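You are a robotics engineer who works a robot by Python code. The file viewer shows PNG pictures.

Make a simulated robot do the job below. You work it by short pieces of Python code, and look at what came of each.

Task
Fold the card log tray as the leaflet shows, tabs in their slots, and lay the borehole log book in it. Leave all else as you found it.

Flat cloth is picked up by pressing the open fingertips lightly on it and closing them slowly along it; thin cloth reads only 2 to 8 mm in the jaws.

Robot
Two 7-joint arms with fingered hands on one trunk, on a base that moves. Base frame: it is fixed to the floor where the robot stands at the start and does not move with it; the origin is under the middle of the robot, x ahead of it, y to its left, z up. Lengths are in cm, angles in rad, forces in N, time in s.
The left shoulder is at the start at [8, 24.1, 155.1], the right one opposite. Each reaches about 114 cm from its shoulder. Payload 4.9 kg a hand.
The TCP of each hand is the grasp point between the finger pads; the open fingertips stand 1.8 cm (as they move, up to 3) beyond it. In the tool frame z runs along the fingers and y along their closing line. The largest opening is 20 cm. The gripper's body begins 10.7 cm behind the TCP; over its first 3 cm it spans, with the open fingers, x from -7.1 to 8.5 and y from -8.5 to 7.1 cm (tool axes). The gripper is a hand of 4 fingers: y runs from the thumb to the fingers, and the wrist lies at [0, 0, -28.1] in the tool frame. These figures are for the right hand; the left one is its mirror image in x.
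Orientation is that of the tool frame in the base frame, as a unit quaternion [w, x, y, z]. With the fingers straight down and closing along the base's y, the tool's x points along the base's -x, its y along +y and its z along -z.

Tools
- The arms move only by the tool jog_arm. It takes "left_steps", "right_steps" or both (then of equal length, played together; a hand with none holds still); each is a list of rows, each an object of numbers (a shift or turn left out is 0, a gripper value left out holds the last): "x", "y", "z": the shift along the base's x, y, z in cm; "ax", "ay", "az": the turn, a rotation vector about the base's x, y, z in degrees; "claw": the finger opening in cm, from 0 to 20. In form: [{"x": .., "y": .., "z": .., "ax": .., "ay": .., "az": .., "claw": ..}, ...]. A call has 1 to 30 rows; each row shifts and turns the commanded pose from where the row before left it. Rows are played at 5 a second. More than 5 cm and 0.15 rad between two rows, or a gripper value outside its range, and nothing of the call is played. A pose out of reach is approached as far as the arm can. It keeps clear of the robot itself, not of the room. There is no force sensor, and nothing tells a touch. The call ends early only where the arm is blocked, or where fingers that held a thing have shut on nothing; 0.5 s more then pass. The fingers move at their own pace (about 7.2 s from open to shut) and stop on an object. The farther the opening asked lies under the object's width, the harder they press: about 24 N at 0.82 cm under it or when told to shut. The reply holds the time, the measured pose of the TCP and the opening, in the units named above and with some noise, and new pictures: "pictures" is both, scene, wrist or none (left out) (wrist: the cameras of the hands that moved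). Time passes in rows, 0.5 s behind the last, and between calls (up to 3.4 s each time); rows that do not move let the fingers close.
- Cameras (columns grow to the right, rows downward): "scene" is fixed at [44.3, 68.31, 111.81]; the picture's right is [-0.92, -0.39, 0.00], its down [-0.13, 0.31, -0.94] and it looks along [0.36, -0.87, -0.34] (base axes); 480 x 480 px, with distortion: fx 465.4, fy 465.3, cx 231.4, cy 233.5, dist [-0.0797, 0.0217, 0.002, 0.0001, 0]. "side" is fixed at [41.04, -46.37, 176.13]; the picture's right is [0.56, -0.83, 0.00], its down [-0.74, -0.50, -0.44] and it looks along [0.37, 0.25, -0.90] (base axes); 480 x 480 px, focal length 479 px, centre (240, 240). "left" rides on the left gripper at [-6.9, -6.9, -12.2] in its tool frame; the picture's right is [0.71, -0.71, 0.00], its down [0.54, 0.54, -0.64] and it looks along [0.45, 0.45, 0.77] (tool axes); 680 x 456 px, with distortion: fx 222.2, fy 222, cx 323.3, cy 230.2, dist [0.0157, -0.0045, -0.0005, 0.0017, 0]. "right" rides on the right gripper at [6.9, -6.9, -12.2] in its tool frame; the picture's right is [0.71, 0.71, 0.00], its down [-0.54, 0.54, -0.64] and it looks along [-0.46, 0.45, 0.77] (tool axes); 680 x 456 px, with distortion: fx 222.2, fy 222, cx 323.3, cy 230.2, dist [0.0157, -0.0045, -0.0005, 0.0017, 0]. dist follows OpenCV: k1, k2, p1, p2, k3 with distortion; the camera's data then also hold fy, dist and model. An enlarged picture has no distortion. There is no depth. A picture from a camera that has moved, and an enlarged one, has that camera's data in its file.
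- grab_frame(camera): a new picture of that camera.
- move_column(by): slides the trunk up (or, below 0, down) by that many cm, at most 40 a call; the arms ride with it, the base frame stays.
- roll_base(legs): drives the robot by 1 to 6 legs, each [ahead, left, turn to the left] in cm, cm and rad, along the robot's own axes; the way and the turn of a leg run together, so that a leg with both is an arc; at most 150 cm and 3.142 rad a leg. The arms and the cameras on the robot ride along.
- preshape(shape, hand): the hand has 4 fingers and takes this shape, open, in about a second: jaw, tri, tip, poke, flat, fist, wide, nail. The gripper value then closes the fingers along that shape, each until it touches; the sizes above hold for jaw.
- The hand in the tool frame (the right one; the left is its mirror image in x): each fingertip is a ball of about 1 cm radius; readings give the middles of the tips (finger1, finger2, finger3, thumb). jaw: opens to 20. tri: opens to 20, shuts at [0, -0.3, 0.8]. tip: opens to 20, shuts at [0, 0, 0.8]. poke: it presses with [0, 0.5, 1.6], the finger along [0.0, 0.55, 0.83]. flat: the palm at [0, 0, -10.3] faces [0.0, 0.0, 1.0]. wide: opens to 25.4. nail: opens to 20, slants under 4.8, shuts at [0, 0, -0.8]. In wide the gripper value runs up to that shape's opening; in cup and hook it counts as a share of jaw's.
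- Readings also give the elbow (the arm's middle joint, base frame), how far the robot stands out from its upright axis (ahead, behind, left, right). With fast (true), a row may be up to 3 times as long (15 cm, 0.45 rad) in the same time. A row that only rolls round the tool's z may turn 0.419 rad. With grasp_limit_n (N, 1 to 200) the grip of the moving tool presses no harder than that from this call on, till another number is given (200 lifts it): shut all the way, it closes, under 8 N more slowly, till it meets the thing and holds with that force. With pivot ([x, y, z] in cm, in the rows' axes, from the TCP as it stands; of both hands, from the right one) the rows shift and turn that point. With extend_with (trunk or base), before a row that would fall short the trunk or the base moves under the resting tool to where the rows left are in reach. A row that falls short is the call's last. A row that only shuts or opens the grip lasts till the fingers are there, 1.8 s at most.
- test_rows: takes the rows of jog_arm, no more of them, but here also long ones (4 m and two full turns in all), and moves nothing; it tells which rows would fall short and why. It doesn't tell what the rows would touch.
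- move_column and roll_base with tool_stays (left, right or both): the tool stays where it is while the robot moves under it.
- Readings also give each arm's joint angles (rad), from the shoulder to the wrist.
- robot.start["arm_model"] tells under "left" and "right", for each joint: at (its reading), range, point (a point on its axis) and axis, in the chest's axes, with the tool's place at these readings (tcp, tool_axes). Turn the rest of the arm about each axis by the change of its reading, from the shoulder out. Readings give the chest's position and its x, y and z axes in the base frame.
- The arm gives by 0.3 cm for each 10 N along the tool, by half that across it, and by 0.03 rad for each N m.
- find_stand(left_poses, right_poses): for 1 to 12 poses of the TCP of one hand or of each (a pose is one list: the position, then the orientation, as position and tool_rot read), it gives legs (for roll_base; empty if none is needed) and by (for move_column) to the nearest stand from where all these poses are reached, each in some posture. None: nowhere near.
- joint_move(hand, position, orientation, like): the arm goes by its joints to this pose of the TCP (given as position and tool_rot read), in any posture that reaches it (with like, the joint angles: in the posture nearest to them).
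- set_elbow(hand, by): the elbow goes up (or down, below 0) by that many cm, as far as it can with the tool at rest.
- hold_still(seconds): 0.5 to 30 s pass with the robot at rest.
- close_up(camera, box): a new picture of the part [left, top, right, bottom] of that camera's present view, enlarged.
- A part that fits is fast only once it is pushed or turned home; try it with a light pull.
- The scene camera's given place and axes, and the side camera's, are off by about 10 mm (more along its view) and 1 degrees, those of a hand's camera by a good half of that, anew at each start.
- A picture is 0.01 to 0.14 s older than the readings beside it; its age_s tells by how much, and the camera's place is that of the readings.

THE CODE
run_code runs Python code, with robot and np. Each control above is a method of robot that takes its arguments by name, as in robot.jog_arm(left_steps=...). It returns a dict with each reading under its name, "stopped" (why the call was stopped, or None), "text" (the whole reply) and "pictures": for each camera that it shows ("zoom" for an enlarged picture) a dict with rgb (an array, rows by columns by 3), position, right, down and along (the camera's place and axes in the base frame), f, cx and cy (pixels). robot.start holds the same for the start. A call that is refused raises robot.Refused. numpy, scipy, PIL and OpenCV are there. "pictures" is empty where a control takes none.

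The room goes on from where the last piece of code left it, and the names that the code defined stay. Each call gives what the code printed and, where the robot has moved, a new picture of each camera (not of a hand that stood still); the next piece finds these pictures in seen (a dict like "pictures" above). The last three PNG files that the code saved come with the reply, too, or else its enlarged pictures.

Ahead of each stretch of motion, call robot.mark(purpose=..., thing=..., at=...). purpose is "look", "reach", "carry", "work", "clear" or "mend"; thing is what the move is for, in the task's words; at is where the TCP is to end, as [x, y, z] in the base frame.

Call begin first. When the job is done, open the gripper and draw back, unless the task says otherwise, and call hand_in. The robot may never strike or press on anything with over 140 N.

Request:
begin()

```text
The code runs in /workdir/runs/start0.
time_s: 0.0
left_position: [58.72, 3.41, 97.75]
left_tool_rot: [-0.001, 0.001, 1.0, 0.001]
left_width: 20.0
left_shape: jaw
left_fingertips: [[-10.97, -0.03, 0.72], [-0.01, 11.04, 0.81], [11.05, 0.03, 0.77], [-0.02, -11.05, 0.74]]
left_joint angles: [-0.41, 0.25, 0.024, 1.747, -0.007, -1.995, 1.955]
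left_elbow: [21.79, 18.34, 112.66]
right_position: [50.26, -47.48, 92.34]
right_tool_rot: [-0.002, -0.001, 1.0, 0.001]
right_width: 19.96
right_shape: jaw
right_fingertips: [[10.91, 0.04, 0.77], [-0.07, 10.89, 0.81], [-10.94, -0.02, 0.86], [0.01, -11.02, 0.78]]
right_joint angles: [0.326, 0.079, 0.192, 1.829, -0.016, -1.906, -2.093]
right_elbow: [14.88, -27.4, 111.0]
trunk travel left (down, up): [-56.9, 27.1]
robot x, y, heading: [0.25, -0.11, 0.001]
stands out: [70.7, 30.0, 34.2, 59.5]
chest position: [0.51, -0.19, 155.07]
chest axes: [[1.0, 0.0, -0.0032], [0.0, 1.0, 0.0012], [0.0032, -0.0012, 1.0]]
at 0 s; pictures: scene, right, left, side
```

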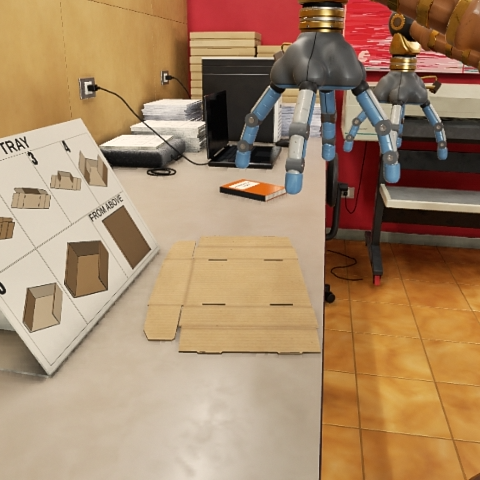

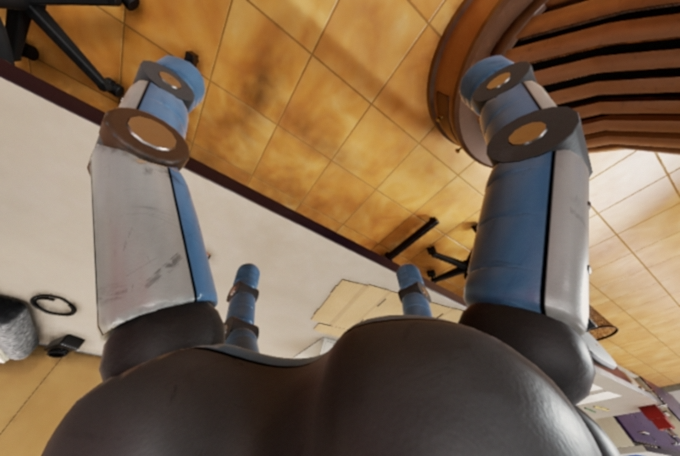

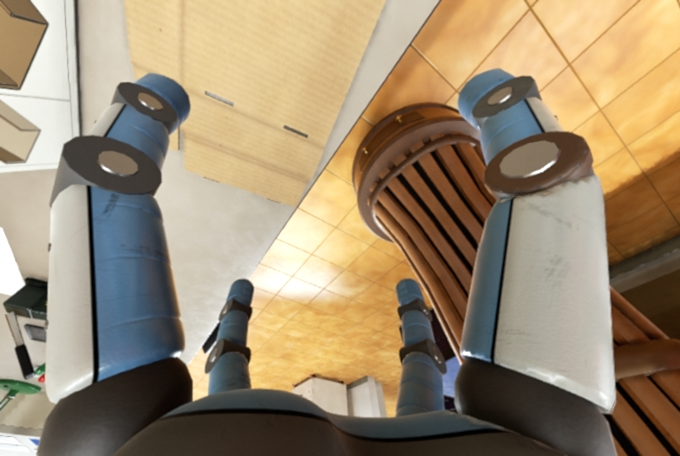

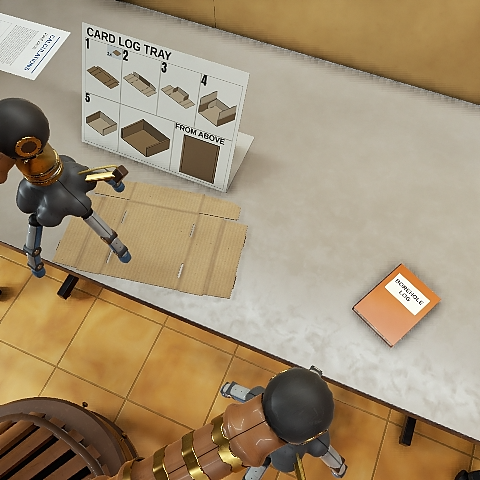

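```python
from PIL import Image
import cv2, json
def save(p,name):
    Image.fromarray(np.asarray(p['rgb']).astype(np.uint8)).save(name)
r=robot.close_up(camera='side',box=[75,15,255,195]); z=r['pictures']['zoom']; save(z,'a.png'); print(z['rgb'].shape, {k:v for k,v in z.items() if k!='rgb'})
r=robot.close_up(camera='side',box=[80,30,165,115]); save(r['pictures']['zoom'],'b.png')
r=robot.close_up(camera='side',box=[155,55,245,145]); save(r['pictures']['zoom'],'c.png')
print(robot.start.keys())
print(robot.start['arm_model'])
```

```text
(480, 480, 3) {'position': array([ 41.04, -46.37, 176.13]), 'right': array([ 0.5595, -0.8288,  0.    ]), 'down': array([-0.7423, -0.5011, -0.4449]), 'along': array([ 0.3687,  0.2489, -0.8956]), 'f': 1277.7, 'cx': 440.0, 'cy': 600.0, 'age_s': 0.028}
dict_keys(['stopped', 'text', 'time_s', 'left_position', 'left_tool_rot', 'left_width', 'left_shape', 'left_fingertips', 'left_joint angles', 'left_elbow', 'right_position', 'right_tool_rot', 'right_width', 'right_shape', 'right_fingertips', 'right_joint angles', 'right_elbow', 'trunk travel left (down, up)', 'robot x, y, heading', 'stands out', 'chest position', 'chest axes', 'pictures', 'arm_model'])
{'left': {'at': [-0.40945, 0.24993, 0.02374, 1.74777, -0.00716, -1.99526, 1.95425], 'range': [[-1.8675, 1.8675], [-1.15192, 2.16421], [-2.56563, 2.56563], [0.03491, 2.56563], [-2.86234, 2.86234], [-2.00713, 2.00713], [-3.00197, 3.00197]], 'point': [[7.47, 24.3, 11.04], [7.5, 24.28, 0.01], [10.59, 22.95, -12.98], [21.5, 18.32, -42.25], [34.23, 13.16, -40.5], [57.88, 3.61, -28.8], [57.92, 3.59, -35.8]], 'axis': [[-0.0032, 0.0012, 1.0], [-0.3981, -0.9174, -0.0002], [-0.2299, 0.0996, 0.9681], [-0.3769, -0.9262, 0.0058], [-0.8428, 0.3403, -0.4169], [-0.3741, -0.9274, -0.0006], [-0.0055, 0.0015, 1.0]],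 'slides': [False, False, False, False, False, False, False], 'tcp': [58.04, 3.56, -56.87], 'tool_axes': [[-1.0, 0.0, -0.0055], [0.0, 1.0, -0.0015], [0.0055, -0.0015, -1.0]]}, 'right': {'at': [0.32655, 0.07941, 0.19111, 1.82998, -0.01501, -1.90573, -2.093], 'range': [[-1.8675, 1.8675], [-1.15192, 2.16421], [-2.56563, 2.56563], [0.03491, 2.56563], [-2.86234, 2.86234], [-2.00713, 2.00713], [-3.00197, 3.00197]], 'point': [[7.47, -23.89, 11.1], [7.5, -23.9, 0.07], [8.55, -24.26, -13.3], [14.59, -27.14, -44.16], [26.61, -33.98, -43.65], [49.54, -47.19, -34.28], [49.58, -47.2, -41.28]], 'axis': [[0.0032, -0.0012, -1.0], [-0.3207, -0.9472, 0.0001], [0.0783, -0.0266, -0.9966], [-0.4942, -0.8692, -0.0156], [0.8168, -0.4704, 0.3338], [-0.4987, -0.8668, -0.0013], [0.0053, -0.0015, -1.0]], 'slides': [False, False, False, False, False, False, False], 'tcp': [49.69, -47.23, -62.35], 'tool_axes': [[-1.0, -0.0002, -0.0053], [-0.0002, 1.0, -0.0015], [0.0053, -0.0015, -1.0]]}}
at 0 s; pictures: a.png, b.png, c.png
```

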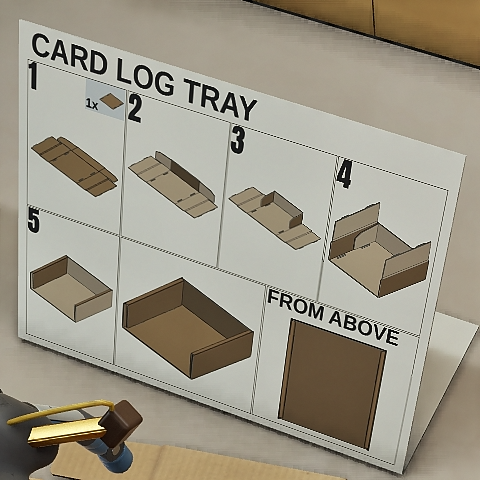

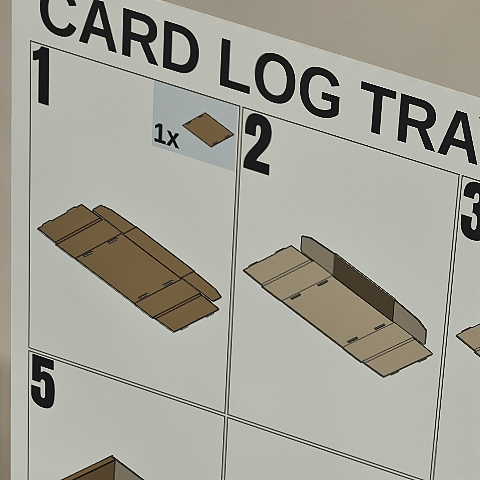

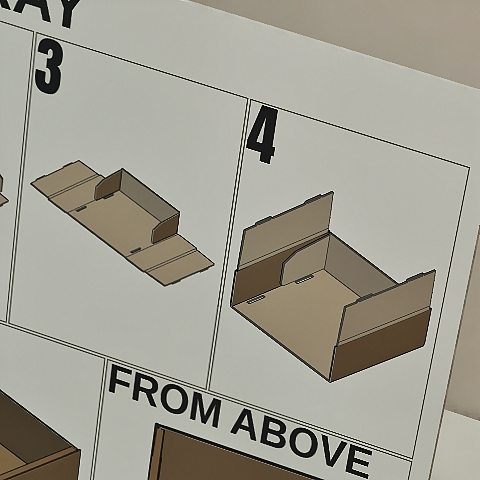

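```python
Z={}
def zoom(cam,box,name=None):
    r=robot.close_up(camera=cam,box=[float(b) for b in box]); z=r['pictures']['zoom']
    if name: save(z,name+'.png'); Z[name]=z
    return z
zoom('side',[80,85,180,185],'a')
zoom('side',[45,135,255,345],'s1')
zoom('scene',[130,195,330,395],'c1');
```

```text
at 0 s; pictures: a.png, s1.png, c1.png
```

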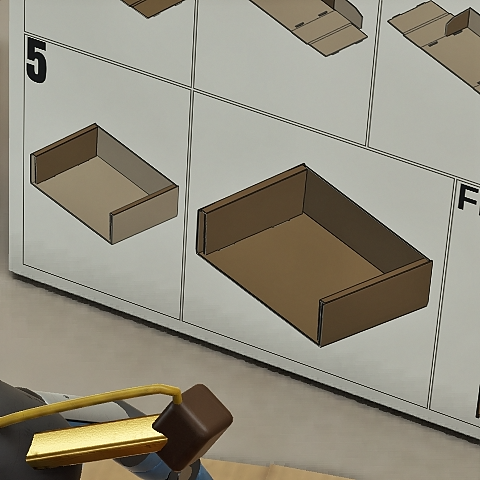

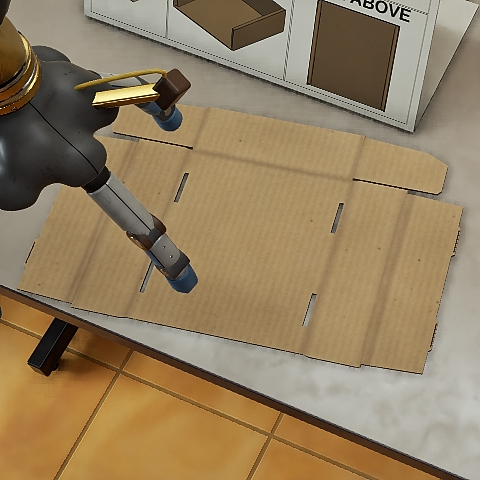

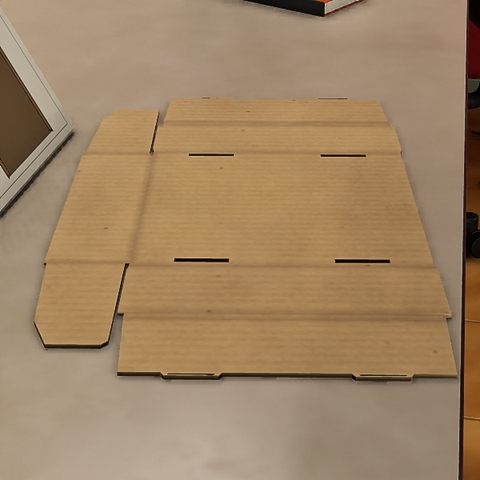

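```python
zoom('side',[165,180,255,270],'s2')
zoom('side',[160,225,250,315],'s3')
zoom('side',[48,195,138,285],'s4');
```

```text
at 0 s; pictures: s2.png, s3.png, s4.png
```

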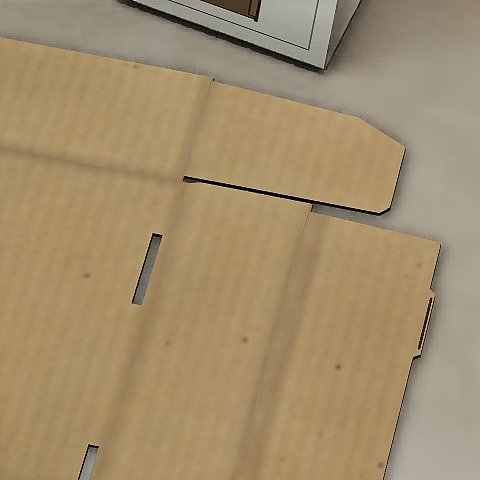

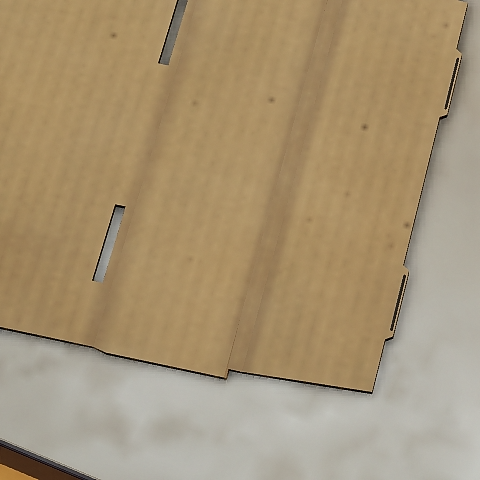

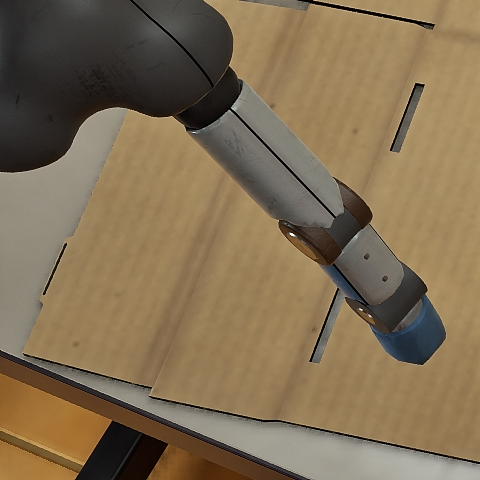

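```python
zoom('scene',[138,275,228,365],'c2')
zoom('scene',[240,275,330,365],'c3')
zoom('scene',[160,205,250,295],'c4');
```

```text
at 0 s; pictures: c2.png, c3.png, c4.png
```

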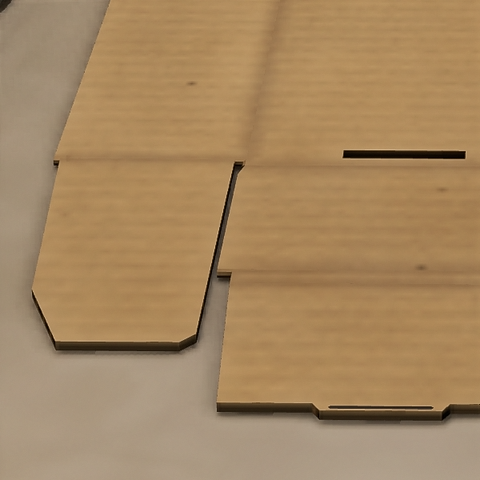

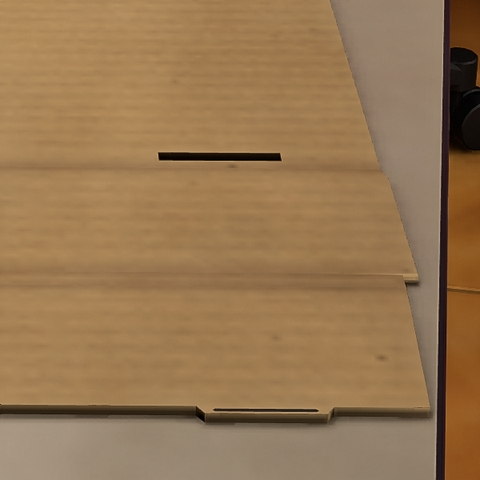

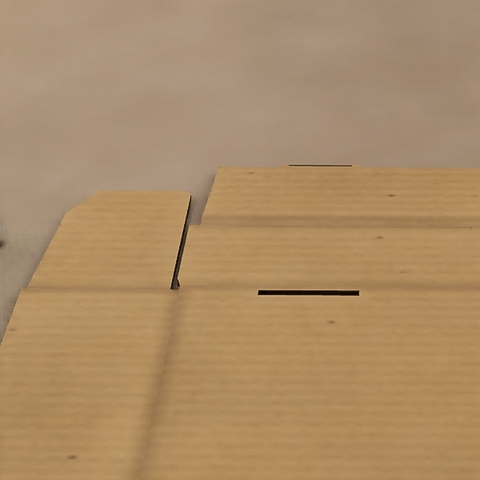

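```python
from scipy.spatial.transform import Rotation as Rot
np.set_printoptions(precision=2,suppress=True,linewidth=150)
def ray(p,u,v):
    x=(u-p['cx'])/p['f']; y=(v-p['cy'])/p.get('fy',p['f'])
    if 'dist' in p and p['dist'] is not None:
        K=np.array([[p['f'],0,p['cx']],[0,p.get('fy',p['f']),p['cy']],[0,0,1.]])
        x,y=cv2.undistortPoints(np.array([[[u,v]]],float),K,np.array(p['dist'],float))[0,0]
    d=np.array(p['along'])+x*np.array(p['right'])+y*np.array(p['down'])
    return np.array(p['position'],float),d/np.linalg.norm(d)
def onz(p,u,v,z):
    o,d=ray(p,u,v); return o+d*(z-o[2])/d[2]
def tri(*obs):
    A=np.zeros((3,3));b=np.zeros(3);R=[]
    for p,u,v in obs:
        o,d=ray(p,u,v);M=np.eye(3)-np.outer(d,d);A+=M;b+=M@o;R.append((o,M))
    X=np.linalg.solve(A,b)
    return X,[round(float(np.linalg.norm(M@(X-o))),2) for o,M in R]
def proj(p,X):
    d=np.array(X,float)-np.array(p['position']);z=d@np.array(p['along']);x=d@np.array(p['right'])/z;y=d@np.array(p['down'])/z
    if p.get('dist') is not None:
        k1,k2,p1,p2,k3=p['dist'];r2=x*x+y*y;g=1+k1*r2+k2*r2*r2
        x,y=x*g+2*p1*x*y+p2*(r2+2*x*x),y*g+p1*(r2+2*y*y)+2*p2*x*y
    return np.array([p['cx']+p['f']*x,p['cy']+p.get('fy',p['f'])*y])
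print(tri((Z['s2'],157,234),(Z['c4'],258,293)))
print(tri((Z['s2'],137,304),(Z['c4'],359,293)))
print(tri((Z['s2'],440,242),(Z['c4'],219,167)))
print(tri((Z['s4'],420,84),(Z['c2'],343,154)))
print(tri((Z['s4'],314,362),(Z['c3'],281,157)))
print(tri((Z['s4'],24,353),(Z['c3'],431,407)))
print({k:v for k,v in robot.start['pictures']['left'].items() if k!='rgb'})
zoom('left',[160,40,340,220],'l1')
zoom('right',[300,250,420,370],'r1')
zoom('side',[340,250,450,360],'b1');
```

```text
(array([80.27, -6.97, 75.88]), [0.45, 0.45])
(array([76.89, -8.37, 75.92]), [0.4, 0.4])
(array([ 87.01, -17.67,  76.11]), [0.57, 0.57])
(array([74.  ,  8.84, 75.52]), [0.31, 0.31])
(array([60.62,  3.53, 75.68]), [0.1, 0.1])
(array([53.83, 14.27, 75.39]), [0.08, 0.08])
{'position': array([ 65.68,  -3.43, 110.16]), 'right': array([-0.71, -0.71, -0.  ]), 'down': array([-0.54,  0.54,  0.64]), 'along': array([-0.46,  0.46, -0.76]), 'f': 222.2, 'cx': 323.3, 'cy': 230.2, 'fy': 222.0, 'dist': array([ 0.02, -0.  , -0.  ,  0.  ,  0.  ]), 'model': 'radial', 'age_s': 0.028}
at 0 s; pictures: l1.png, r1.png, b1.png
```

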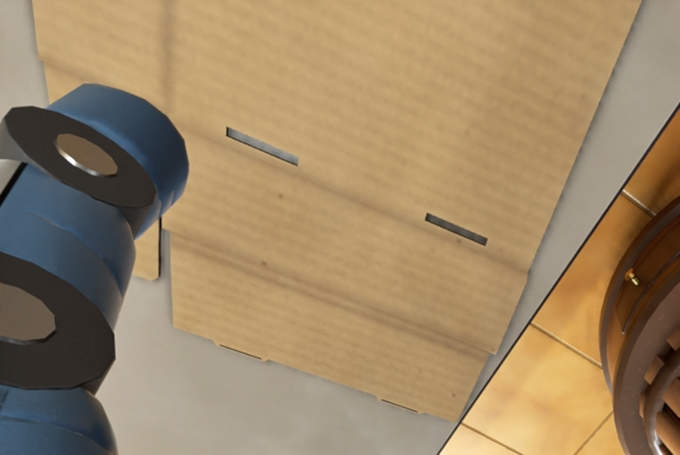

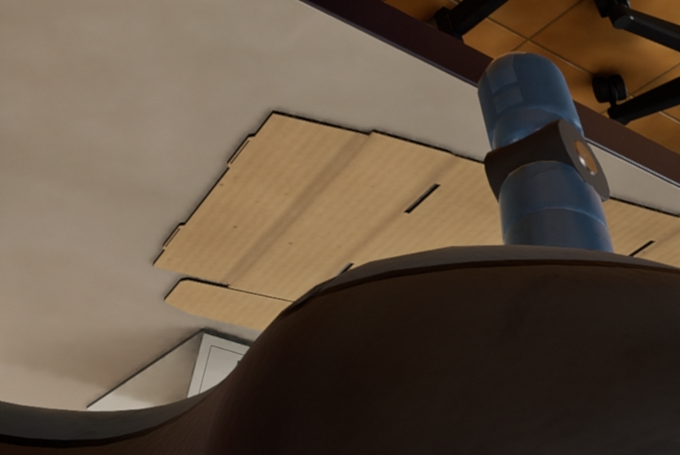

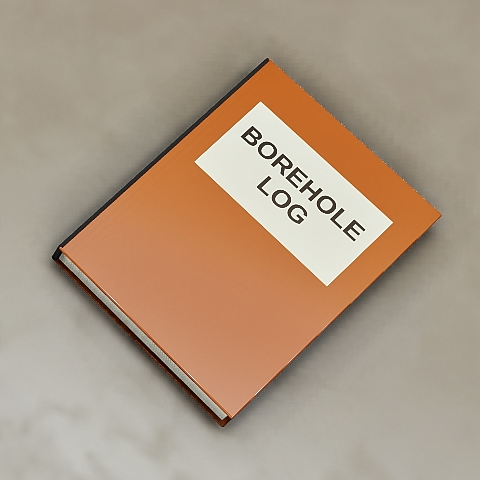

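```python
def Rq(q): return Rot.from_quat([q[1],q[2],q[3],q[0]]).as_matrix()
def tipsW(r,h):
    return np.array(r[h+'_position'])+np.array(r[h+'_fingertips'])@Rq(r[h+'_tool_rot']).T
S=robot.start
print(tipsW(S,'left'),tipsW(S,'right'))
def draw(p,pts,name,rad=1.0,col=(255,0,0),lines=None):
    im=np.ascontiguousarray(np.asarray(p['rgb']).astype(np.uint8).copy())
    for X in pts:
        uv=proj(p,X); z=(np.array(X)-p['position'])@p['along']
        if z>0 and abs(uv).max()<5000: cv2.circle(im,(int(uv[0]*16),int(uv[1]*16)),max(16,int(16*rad*p['f']/z)),col,1,cv2.LINE_AA,4)
    Image.fromarray(im).save(name+'.png')
z=zoom('scene',[225,85,345,205]);Z['t1']=z; draw(z,tipsW(S,'left'),'t1')
z=zoom('scene',[335,80,455,200]);Z['t2']=z; draw(z,tipsW(S,'right'),'t2')
z=zoom('side',[10,160,140,290]);Z['t3']=z; draw(z,tipsW(S,'left'),'t3')
```

```text
[[69.69  3.36 97.01]
 [58.75 14.45 96.96]
 [47.67  3.46 97.  ]
 [58.72 -7.64 96.99]] [[ 39.35 -47.46  91.61]
 [ 50.31 -36.59  91.55]
 [ 61.2  -47.48  91.44]
 [ 50.27 -58.5   91.54]]
at 0 s; pictures: t1.png, t2.png, t3.png
```

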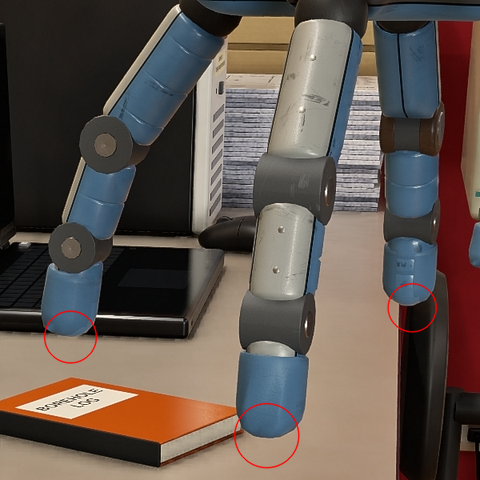

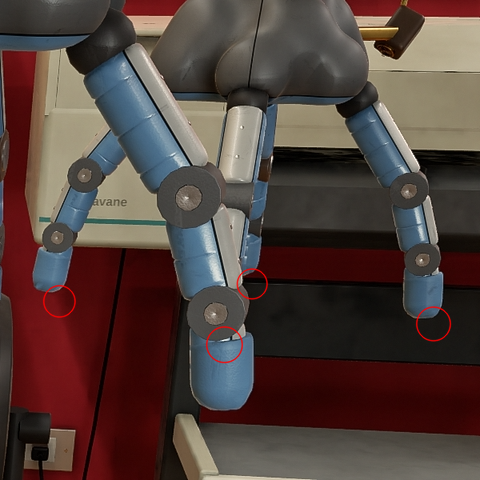

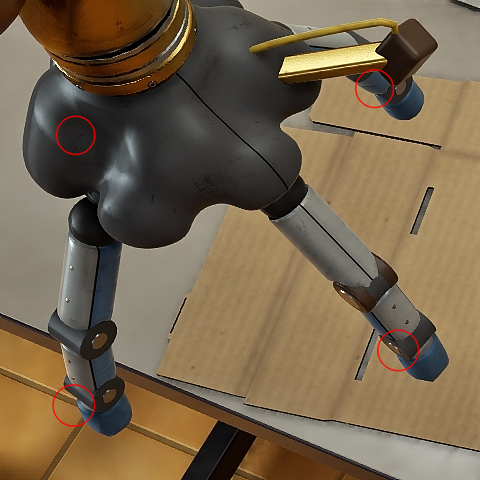

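```python
z=zoom('side',[210,340,350,480]);Z['t4']=z; draw(z,tipsW(S,'right'),'t4')
for h in ['left','right']:
    p=robot.grab_frame(camera=h); pp=p['pictures'][h]; Z[h+'0']=pp
    print(p.keys())
    draw(pp,tipsW(S,h),h+'0')
```

```text
dict_keys(['stopped', 'text', 'taken', 'pictures'])
dict_keys(['stopped', 'text', 'taken', 'pictures'])
at 0 s; pictures: t4.png, left0.png, right0.png
```

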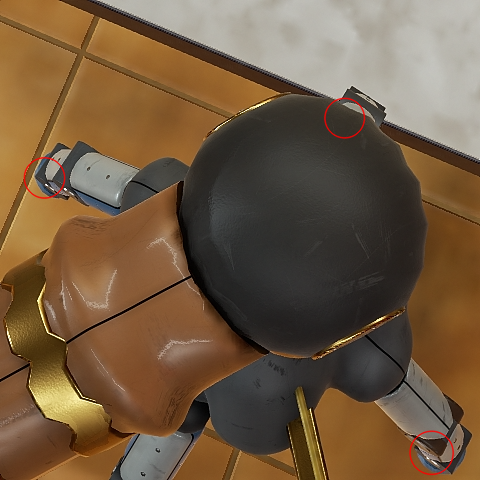

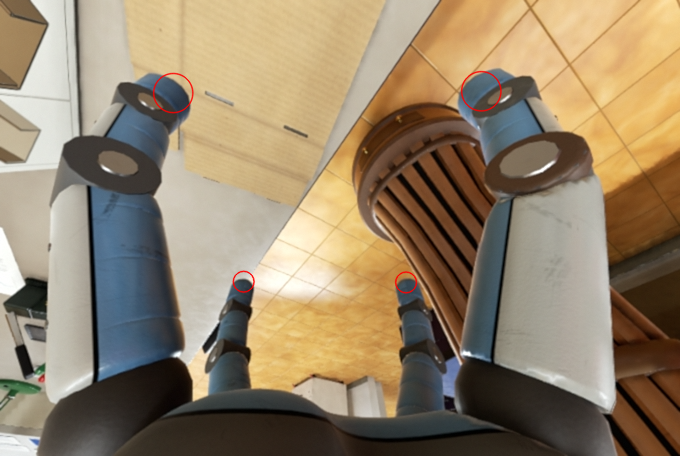

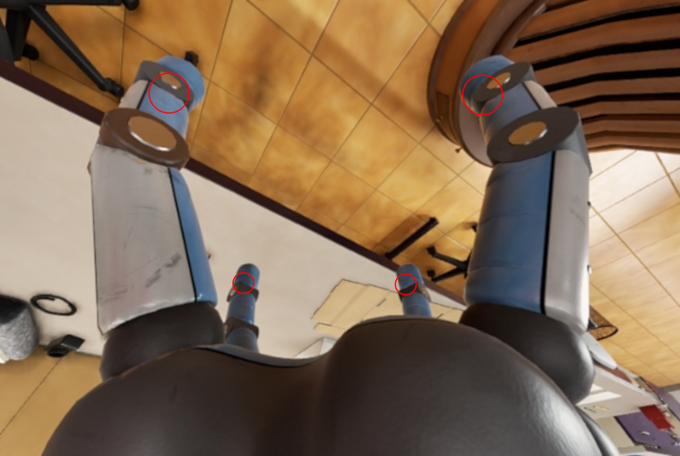

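```python
zoom('scene',[222,132,266,176],'f1')
zoom('side',[100,230,140,270],'f2')
zoom('scene',[272,155,316,199],'f3');
```

```text
at 0 s; pictures: f1.png, f2.png, f3.png
```

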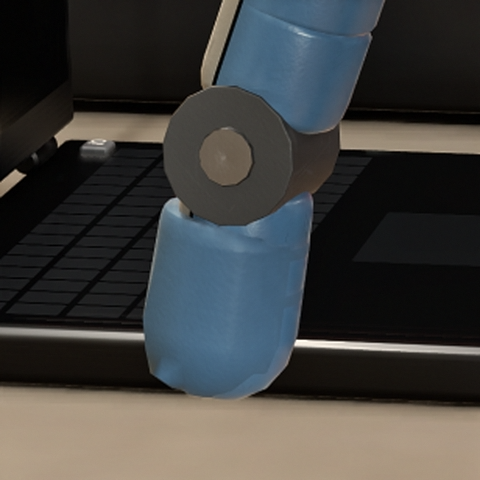

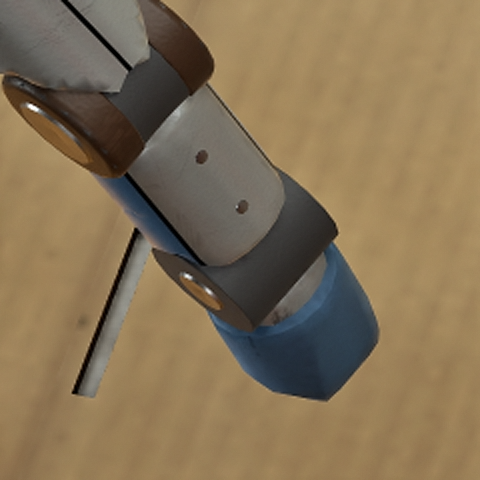

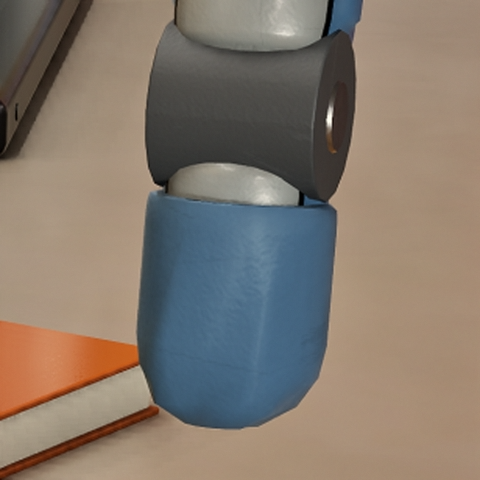

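```python
zoom('left',[215,250,435,397],'f4')
zoom('right',[215,240,435,387],'f5')
zoom('scene',[0,100,290,390],'lf');
```

```text
at 0 s; pictures: f4.png, f5.png, lf.png
```

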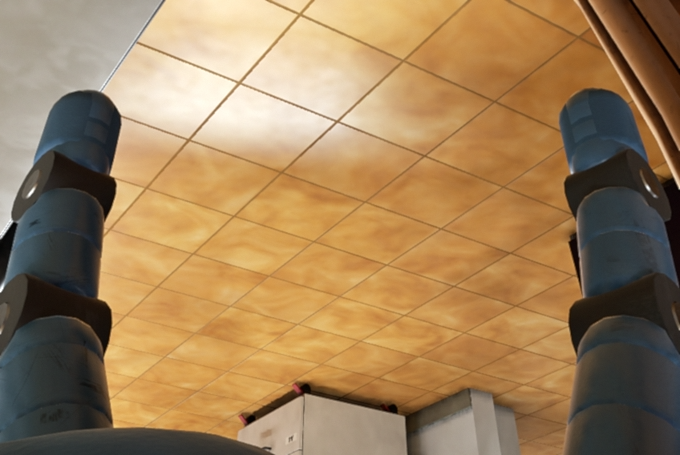

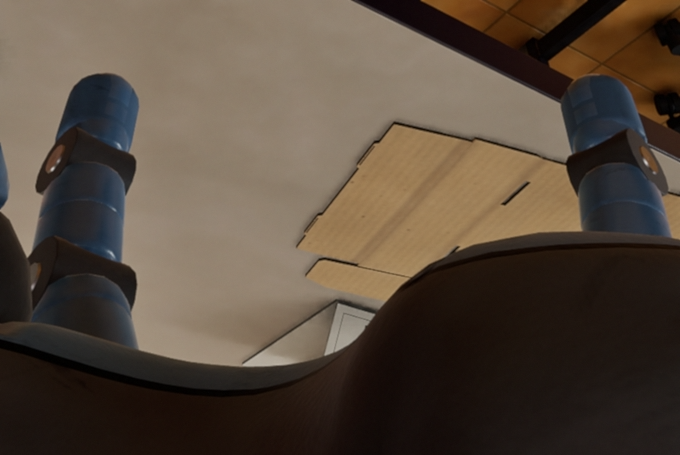

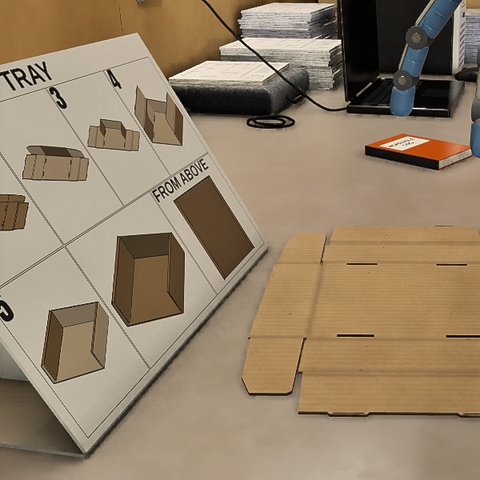

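```python
from scipy.optimize import least_squares
CAMOF={}
for n in Z:
    if n[0]=='s' or n in('t3','t4','b1','f2','a'): CAMOF[n]='side'
    elif n[0]=='c' or n in('t1','t2','f1','f3','lf'): CAMOF[n]='scene'
    elif n in('l1','left0','f4'): CAMOF[n]='left'
    else: CAMOF[n]='right'
for n in Z: Z[n]['cam']=CAMOF[n]
COR={c:np.zeros(6) for c in ['side','scene','left','right']}
def fix(p,cor=None):
    c=(cor or COR)[p['cam']]
    A=np.array([p['right'],p['down'],p['along']],float).T
    B=A@Rot.from_rotvec(c[3:]).as_matrix()
    q=dict(p);q['position']=np.array(p['position'])+A@c[:3];q['right'],q['down'],q['along']=B.T
    return q
TL=tipsW(S,'left');TR=tipsW(S,'right')
KN=[('t1',TL[0],69,310,2),('t1',TL[1],270,406,2),('t1',TL[3],407,281,2),('t2',TL[2],222,382,2),('t2',TR[2],49,275,2),('t2',TR[0],424,302,2),
('t3',TL[0],404,100,2),('t3',TL[2],108,414,2),('f2',TL[3],308,325,8),
('f4',TL[1],85,125,3),('f4',TL[2],595,123,3),('left0',TL[0],168,96,3),('left0',TL[3],482,92,3),
('f5',TR[2],104,106,3),('f5',TR[1],595,107,3),('right0',TR[3],181,79,3),('right0',TR[0],485,79,3)]
for n,X,u,v,s in KN: print(n,proj(Z[n],X),u,v)
PT={ # name: observations (top surface of the card)
'RBs_b':[('s2',158,234),('c4',258,293)],
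'RBs_f':[('s2',137,304),('c4',359,293)],
'RFs_b':[('s3',120,205),('c1',321,155.5),('r1',406,212)],
'RFs_f':[('s3',98,281),('c1',366,156),('r1',437,185)],
'Rflap_b':[('s2',440,242),('c4',219,167),('r1',154,264)],
'Rflap_f':[('s3',372,391),('c1',380,100),('r1',273,113)],
'LBs_b':[('s4',420,84),('c2',343,154.5),('l1',226.5,131)],
'LBs_f':[('s4',395,152),('c2',465,155),('l1',297.5,162)],
'LFs_b':[('c3',158.5,156),('l1',426,216.5)],
'LFs_f':[('s4',314,362),('c3',281,157),('l1',486.5,242)],
'Lflap_f':[('s4',24,353),('c3',431,407),('l1',458,422)],
'Lflap_b':[('c2',217,403),('l1',173,327)],
'Lwall_f':[('s4',150,395),('c3',416,274),('l1',496,354)],
}
names=list(PT);cams=list(COR)
def res(x):
    cor={c:x[6*i:6*i+6] for i,c in enumerate(cams)};zt=x[24];P=x[25:].reshape(-1,3)
    F={n:fix(Z[n],cor) for n in Z};r=[]
    for n,X,u,v,s in KN: r+=list((proj(F[n],X)-[u,v])/s)
    for k,nm in enumerate(names):
        for n,u,v in PT[nm]: r+=list((proj(F[n],P[k])-[u,v])/1.2)
        r.append((P[k,2]-zt)/(0.02 if 's_' in nm else 0.2))
    for c in cams:
        s=1 if c in('side','scene') else .6
        r+=list(cor[c][:3]/(s*np.array([.8,.8,1.5])))+list(cor[c][3:]/(s*0.015))
    return np.array(r)
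x0=np.r_[np.zeros(24),75.5,np.concatenate([onz(Z[PT[n][0][0]],*PT[n][0][1:],75.5) for n in names])]
sol=least_squares(res,x0,loss='soft_l1');x=sol.x
print(sol.cost,res(x).round(1))
for i,c in enumerate(cams): COR[c]=x[6*i:6*i+6];print(c,COR[c][:3],np.degrees(COR[c][3:]))
cov=np.linalg.inv(sol.jac.T@sol.jac)
print('zt',x[24],np.sqrt(cov[24,24]),np.sqrt(np.diag(cov)[25:28]))
PP={n:x[25+3*k:28+3*k] for k,n in enumerate(names)}
for n in PP: print(n,PP[n])
```

```text
t1 [ 70.02 336.57] 69 310
t1 [266.37 435.21] 270 406
t1 [411.72 307.33] 407 281
t2 [226.51 409.39] 222 382
t2 [ 58.99 300.9 ] 49 275
t2 [433.11 323.5 ] 424 302
t3 [374.17  88.25] 404 100
t3 [ 73.29 405.04] 108 414
f2 [212.81 297.09] 308 325
f4 [87.19 97.95] 85 125
f4 [589.86  99.82] 595 123
left0 [172.76  92.57] 168 96
left0 [480.87  90.78] 482 92
f5 [ 86.36 133.35] 104 106
f5 [588.95 136.6 ] 595 107
right0 [168.56  92.58] 181 79
right0 [482.05  94.6 ] 485 79
15.741098580485383 [ 0.2 -0.2 -1.2  0.3  0.5 -0.1  0.2  0.2  1.2  0.7 -0.5 -1.5 -0.6  0.3  0.1 -0.8 -0.2  0.  -0.5 -0.7  0.8 -0.5 -0.4  1.4  0.7  1.  -0.7 -1.2 -0.1
 -0.1 -0.5  0.6  0.4  1.7 -0.1 -0.   0.  -0.3 -0.1  0.   0.1 -0.   0.1  0.   0.1  0.1 -0.1  0.2  0.   0.1  0.  -0.1 -0.2 -0.3 -0.1  0.1 -1.1  0.1
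 -0.2  0.2  0.1  0.3 -0.6  0.6  0.1  0.4  0.4 -1.4  0.1  0.9  0.3 -0.  -0.1 -0.3  0.2 -0.2 -0.2  0.1 -0.2 -0.5 -0.4 -0.1 -0.1  0.5 -0.4 -0.1  0.1
  0.2 -0.1 -0.3  0.1  0.2  0.1 -0.1  0.2  0.1  0.2  0.1  0.1  0.6 -0.1 -0.1 -0.8  0.3 -0.1 -0.1 -0.1  0.3  0.1 -0.1  0.3 -0.4  0.4  0.1 -0.3 -0.
  0.  -0.6 -0.1 -0.8  0.3 -0.5 -0.  -0.7  0.3 -0.3 -0.8  0.5  0.1  0.2 -0.8  0.4  1.2 -0.6  0.8 -0.8  1.2 -0.4 -1.4  0.3 -0.3]
side [-0.49 -0.11 -1.18] [ 0.25 -0.4  -0.04]
scene [-0.56  0.23 -0.48] [-0.7   0.46  0.05]
left [ 0.11 -0.37  0.4 ] [ 0.64 -0.29  0.44]
right [-0.4   0.57 -0.35] [-0.74  0.13 -0.16]
zt 75.35507527701259 0.09694578900825747 [0.11 0.13 0.1 ]
RBs_b [79.82 -5.35 75.35]
RBs_f [76.43 -6.71 75.36]
RFs_b [69.84 -9.28 75.36]
RFs_f [ 66.47 -10.65  75.36]
Rflap_b [ 86.63 -16.2   75.37]
Rflap_f [ 68.97 -23.28  75.35]
LBs_b [73.43 10.69 75.35]
LBs_f [70.05  9.33 75.35]
LFs_b [63.48  6.73 75.36]
LFs_f [60.08  5.39 75.36]
Lflap_f [53.26 16.21 75.33]
Lflap_b [70.91 23.29 75.33]
Lwall_f [54.92 10.26 75.36]
at 0 s; pictures: none, as the robot has not moved
```

```python
def zoom(cam,box,name=None):
    r=robot.close_up(camera=cam,box=[float(b) for b in box]); z=r['pictures']['zoom']; z['cam']=cam; z=fix(z)
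    if name: save(z,name+'.png'); F[name]=z
    return z
def frame(cam):
    z=robot.grab_frame(camera=cam)['pictures'][cam]; z['cam']=cam; return fix(z)
F={n:fix(Z[n]) for n in Z}
O=np.array([69.95,0.02,75.03]);TH=np.radians(21.66)
def Rc(): return Rot.from_euler('z',TH).as_matrix()
def W(p): return O+np.array(p,float)@Rc().T
def C(p): return (np.array(p,float)-O)@Rc()
zt=75.35
for n in PP: print(n,C(PP[n]))
for nm,n,u,v in [('back corner R','s2',214,78),('ear top','s2',360,118),('ear end top','s2',405,147),('ear end low','s2',390,207),('ear low','s2',381,213),('base corner','s2',184,177),('wall end b','s2',312,204),('tab','s2',436,294),('tab2','s2',421,356),('slot in','s2',153,234),('slot out','s2',162,235),('crease f','s3',95,346),('wall f0','s3',105,352),('wall f','s3',225,377),('strip f','s3',229,369),('crease2','s3',245,370),('backcrease','s2',60,158),('Lear end','c2',56,341),('Lear end low','c2',179,342),('L back corner','c2',54,160),('Lbase corner','c2',244,162)]:
    print(nm,C(onz(F[n],u,v,zt)))
for nm,a,b in [('leaf BR',(F['s1'],414,131),(F['lf'],267,246))]:
    X,e=tri(a,b);print(nm,C(X),e)
sd=frame('side');sc=frame('scene')
for nm,a,b in [('leaf TR',(sd,249.5,73),(F['lf'],137,33)),('leaf BL',(sd,82,141),(F['lf'],85,453))]:
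    X,e=tri(a,b);print(nm,X,C(X),e)
print('edge',onz(F['s1'],0,285,75),onz(F['s1'],440,480,75),C(onz(F['s1'],0,285,75)),C(onz(F['s1'],440,480,75)))
def topview(p,z,u0,u1,v0,v1,s=10,name='top',grid=5):
    us=np.arange(u1,u0,-1/s);vs=np.arange(v1,v0,-1/s);V,U=np.meshgrid(vs,us)
    X=W(np.stack([U,V,np.full_like(U,z)],-1))-p['position'];d=X@p['along']
    mx=(p['cx']+p['f']*(X@p['right'])/d).astype(np.float32);my=(p['cy']+p['f']*(X@p['down'])/d).astype(np.float32)
    im=cv2.remap(np.asarray(p['rgb']).astype(np.uint8),mx,my,cv2.INTER_CUBIC)
    if grid:
      for u in np.arange(np.ceil(u0/grid)*grid,u1,grid):
        for v in np.arange(np.ceil(v0/grid)*grid,v1,grid):
            cv2.circle(im,(int((v1-v)*s),int((u1-u)*s)),3 if u==0 and v==0 else 1,(0,0,255),-1)
    Image.fromarray(im).save(name+'.png')
topview(sd,0.3,-50,40,-70,35,8)
zoom('scene',[212,150,292,230],'b2');
```

```text
RBs_b [ 7.19 -8.63  0.32]
RBs_f [ 3.53 -8.65  0.33]
RFs_b [-3.54 -8.61  0.33]
RFs_f [-7.17 -8.64  0.33]
Rflap_b [  9.51 -21.23   0.34]
Rflap_f [ -9.51 -21.29   0.32]
LBs_b [7.17 8.63 0.32]
LBs_f [3.53 8.62 0.32]
LFs_b [-3.54  8.63  0.33]
LFs_f [-7.19  8.63  0.33]
Lflap_f [-9.54 21.2   0.3 ]
Lflap_b [ 9.48 21.27  0.3 ]
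Lwall_f [-10.19  15.07   0.33]
back corner R [15.8  -9.05  0.32]
ear top [ 15.14 -16.22   0.32]
ear end top [ 14.06 -18.61   0.32]
ear end low [ 10.82 -18.63   0.32]
ear low [ 10.42 -18.29   0.32]
base corner [10.33 -9.04  0.32]
wall end b [ 10.21 -15.11   0.32]
tab [  6.9  -21.62   0.32]
tab2 [  3.74 -21.62   0.32]
slot in [ 7.14 -8.42  0.32]
slot out [ 7.18 -8.83  0.32]
crease f [-10.07  -9.33   0.32]
wall f0 [-10.24  -9.82   0.32]
wall f [-10.23 -15.07   0.32]
strip f [ -9.84 -15.15   0.32]
crease2 [ -9.74 -15.82   0.32]
backcrease [10.07 -3.19  0.32]
Lear end [14.   18.62  0.32]
Lear end low [10.78 18.62  0.32]
L back corner [15.77  9.1   0.32]
Lbase corner [10.09  9.14  0.32]
leaf BR [ 17.57 -14.03   0.35] [0.01, 0.01]
leaf TR [105.82  -3.61 101.41] [ 31.99 -16.61  26.38] [0.1, 0.1]
leaf BL [83.07 34.34 75.53] [24.87 27.05  0.5 ] [0.03, 0.03]
edge [52.61 18.16 75.  ] [ 61.31 -30.6   75.  ] [-9.42 23.26 -0.03] [-19.33 -25.27  -0.03]
at 0 s; pictures: top.png, b2.png
```

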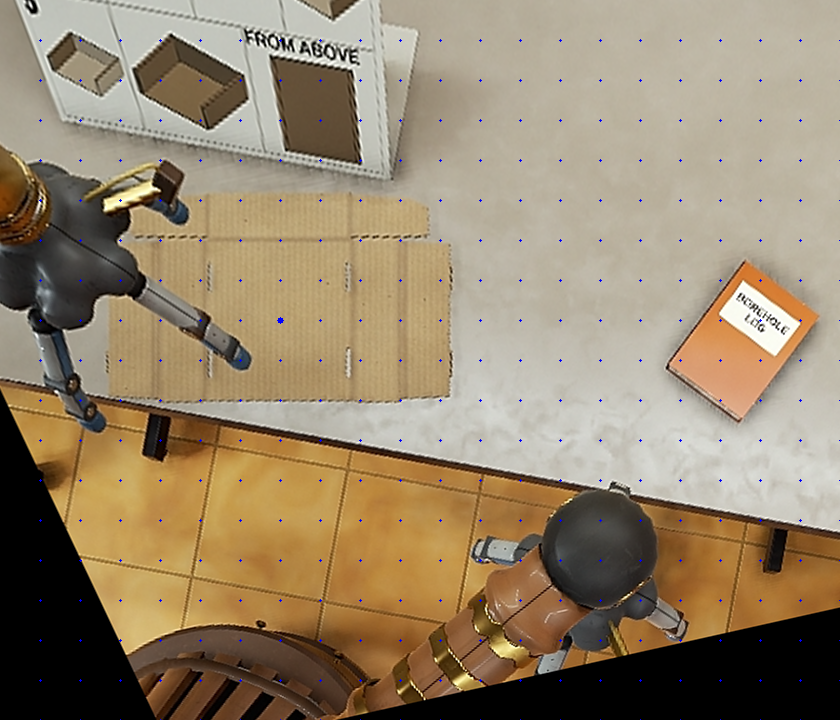

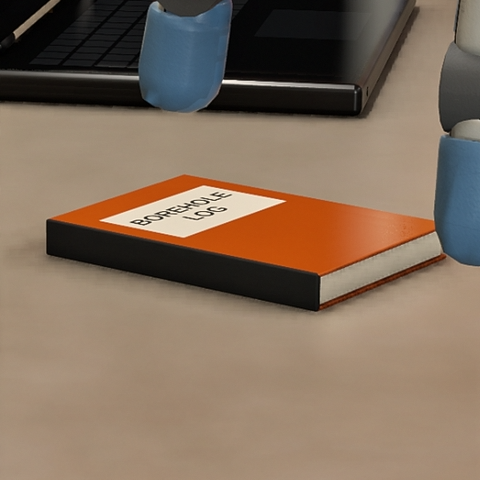

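```python
robot.mark(purpose='reach',thing='back wall of the card log tray',at=W([14.5,3,4]).tolist())
r=robot.preshape(shape='nail',hand='left'); print(r['text'])
LAST=r
zoom('scene',[190,20,400,230],'a');
```

```text
time_s: 0.9
left_position: [58.7, 3.36, 97.78]
left_tool_rot: [-0.001, 0.001, 1.0, 0.001]
left_width: 20.0
left_shape: nail
left_fingertips: [[-14.33, 0.01, -1.08], [-0.01, 11.04, 0.81], [14.29, 0.03, -1.11], [-0.02, -11.05, 0.74]]
left_joint angles: [-0.41, 0.251, 0.023, 1.747, -0.007, -1.997, 1.955]
left_elbow: [21.79, 18.34, 112.66]
right_position: [50.23, -47.52, 92.33]
right_tool_rot: [-0.002, -0.001, 1.0, 0.001]
right_width: 19.96
right_shape: jaw
right_fingertips: [[10.91, 0.04, 0.77], [-0.07, 10.89, 0.81], [-10.94, -0.02, 0.86], [0.01, -11.02, 0.78]]
right_joint angles: [0.328, 0.08, 0.192, 1.829, -0.016, -1.906, -2.094]
right_elbow: [14.96, -27.32, 110.69]
trunk travel left (down, up): [-56.9, 27.1]
robot x, y, heading: [0.25, -0.11, 0.001]
stands out: [74.4, 30.0, 34.2, 59.6]
chest position: [0.51, -0.19, 155.07]
chest axes: [[1.0, 0.0, -0.0032], [0.0, 1.0, 0.0012], [0.0032, -0.0012, 1.0]]
at 1 s; pictures: scene, side, a.png
```

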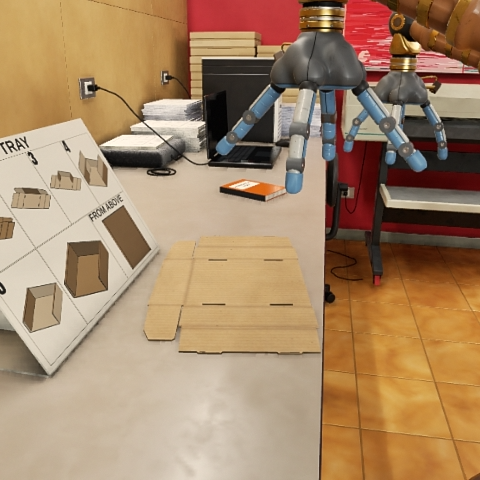

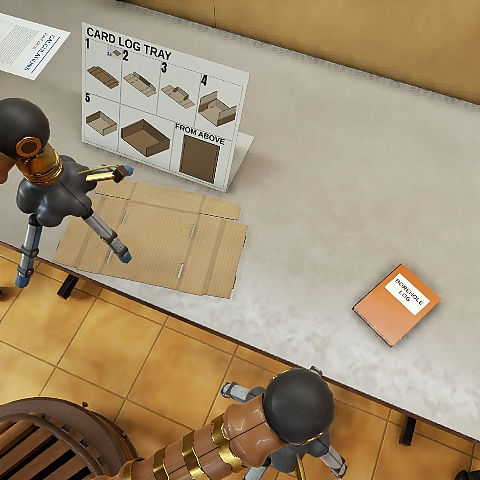

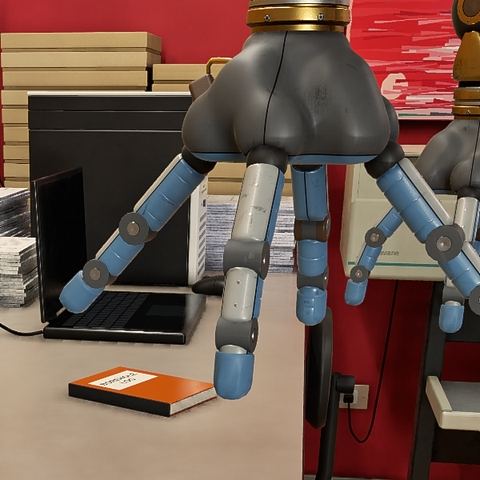

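```python
from scipy.spatial.transform import Slerp
RD=np.diag([-1.,1,-1])
def ori(yaw=0,lean=0,to=0):
    "card frame: fingers down, yaw about z, then wrist leans by 'lean' deg toward azimuth 'to' (0=back,90=left)"
    a=np.radians(to);ax=np.array([-np.sin(a),np.cos(a),0])
    return Rc()@Rot.from_rotvec(ax*np.radians(lean)).as_matrix()@Rot.from_euler('z',yaw,degrees=True).as_matrix()@RD
CMD={h:[np.array(LAST[h+'_position'],float),Rq(LAST[h+'_tool_rot']),20.0] for h in('left','right')}
def mkrows(paths,step=3.0,rstep=0.12,nmin=1):
    "paths: hand-> list of (p,R,claw); same number of waypoints for each hand"
    cur={h:list(CMD[h]) for h in paths};rows={h:[] for h in paths};poses={h:[] for h in paths}
    K=len(next(iter(paths.values())))
    for k in range(K):
        n=nmin[k] if isinstance(nmin,list) else nmin; st=step[k] if isinstance(step,list) else step; T={}
        for h in paths:
            w=paths[h][k] or (None,None,None); w=[cur[h][i] if w[i] is None else w[i] for i in range(3)];T[h]=w
            n=max(n,int(np.ceil(np.linalg.norm(w[0]-cur[h][0])/st-1e-6)),int(np.ceil(Rot.from_matrix(w[1]@cur[h][1].T).magnitude()/rstep-1e-6)))
        for h in paths:
            w=T[h];dp=(w[0]-cur[h][0])/n;dr=Rot.from_matrix(w[1]@cur[h][1].T).as_rotvec()/n
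            for i in range(n):
                row=dict(zip(['x','y','z','ax','ay','az'],[float(a) for a in np.r_[dp,np.degrees(dr)]]))
                if w[2]!=cur[h][2] : row['claw']=float(w[2] if abs(w[2]-cur[h][2])/n>0.5 else cur[h][2]+(w[2]-cur[h][2])*(i+1)/n)
                rows[h].append(row);poses[h].append([cur[h][0]+dp*(i+1),Rot.from_rotvec(dr*(i+1)).as_matrix()@cur[h][1],row.get('claw',w[2])])
            cur[h]=w
    return rows,poses
def status(r,hs=('left','right')):
    print('t',r['time_s'],'stopped',r['stopped'])
    for h in hs:
        print(h,'C',C(r[h+'_position']),'err',(np.array(r[h+'_position'])-CMD[h][0])@Rc(),'rot err',np.degrees(Rot.from_matrix(Rq(r[h+'_tool_rot'])@CMD[h][1].T).as_rotvec())@Rc(),'w',r[h+'_width'],'q',r[h+'_joint angles'])
        print('   tipsC',C(tipsW(r,h)).round(2).tolist(),'tool',r[h+'_fingertips'])
def go(left=None,right=None,step=3.0,rstep=0.12,nmin=1,test=False,quiet=False,**kw):
    global LAST
    paths={h:p for h,p in(('left',left),('right',right)) if p}
    rows,poses=mkrows(paths,step,rstep,nmin);N=len(next(iter(rows.values())))
    if test:
        if N>30: rows,poses=mkrows(paths,10,0.4,1)
        r=robot.test_rows(**{h+'_steps':rows[h] for h in rows});print(N,r['text']);return r
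    for s in range(0,N,30):
        r=robot.jog_arm(**{h+'_steps':rows[h][s:s+30] for h in rows},**kw);LAST=r
        for h in rows: CMD[h]=poses[h][min(s+30,N)-1]
        if r['stopped']:
            print(r['text']);status(r)
            for h in rows: CMD[h]=[np.array(r[h+'_position'],float),Rq(r[h+'_tool_rot']),CMD[h][2]]
            raise RuntimeError('stopped')
    if not quiet: status(r)
    return r
def shape(h,s):
    global LAST
    LAST=robot.preshape(shape=s,hand=h);CMD[h][2]=20.0;print(h,s,LAST[h+'_width'],LAST[h+'_fingertips'],LAST['stopped'])
robot.mark(purpose='reach',thing='base of the card log tray',at=W([-7,-3,3]).tolist())
shape('right','fist')
go(left=[(W([13.5,4,5]),ori(-90),4.5)],right=[(W([-7,-3,4]),ori(0,30,200),None)],test=True)
zoom('scene',[350,70,460,180],'a');
```

```text
right fist 0.0 [[-0.48, 0.61, -1.27], [-1.78, -0.29, -0.39], [0.65, -0.88, -1.1], [0.02, 1.22, -3.33]] None
16 left hand would fall short: row 16 (row 16: the arm is stretched; short by 1.7 cm and 0.07 rad; the last pose is in reach with the trunk moved by -5.0 cm; with extend_with the robot looks for a place from which the rows are in reach)
left fingertips at the last pose, as now bent (base frame): [[86.4, -4.7, 81.6], [91.2, 13.0, 79.3], [75.5, 22.4, 81.6], [70.7, 4.8, 79.4]]
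right fingertips at the last pose, as now bent (base frame): [[64.3, -4.8, 80.5], [66.1, -5.0, 80.3], [64.0, -6.5, 79.7], [62.9, -5.1, 82.2]]
at 2 s; pictures: scene, right, side, a.png
```

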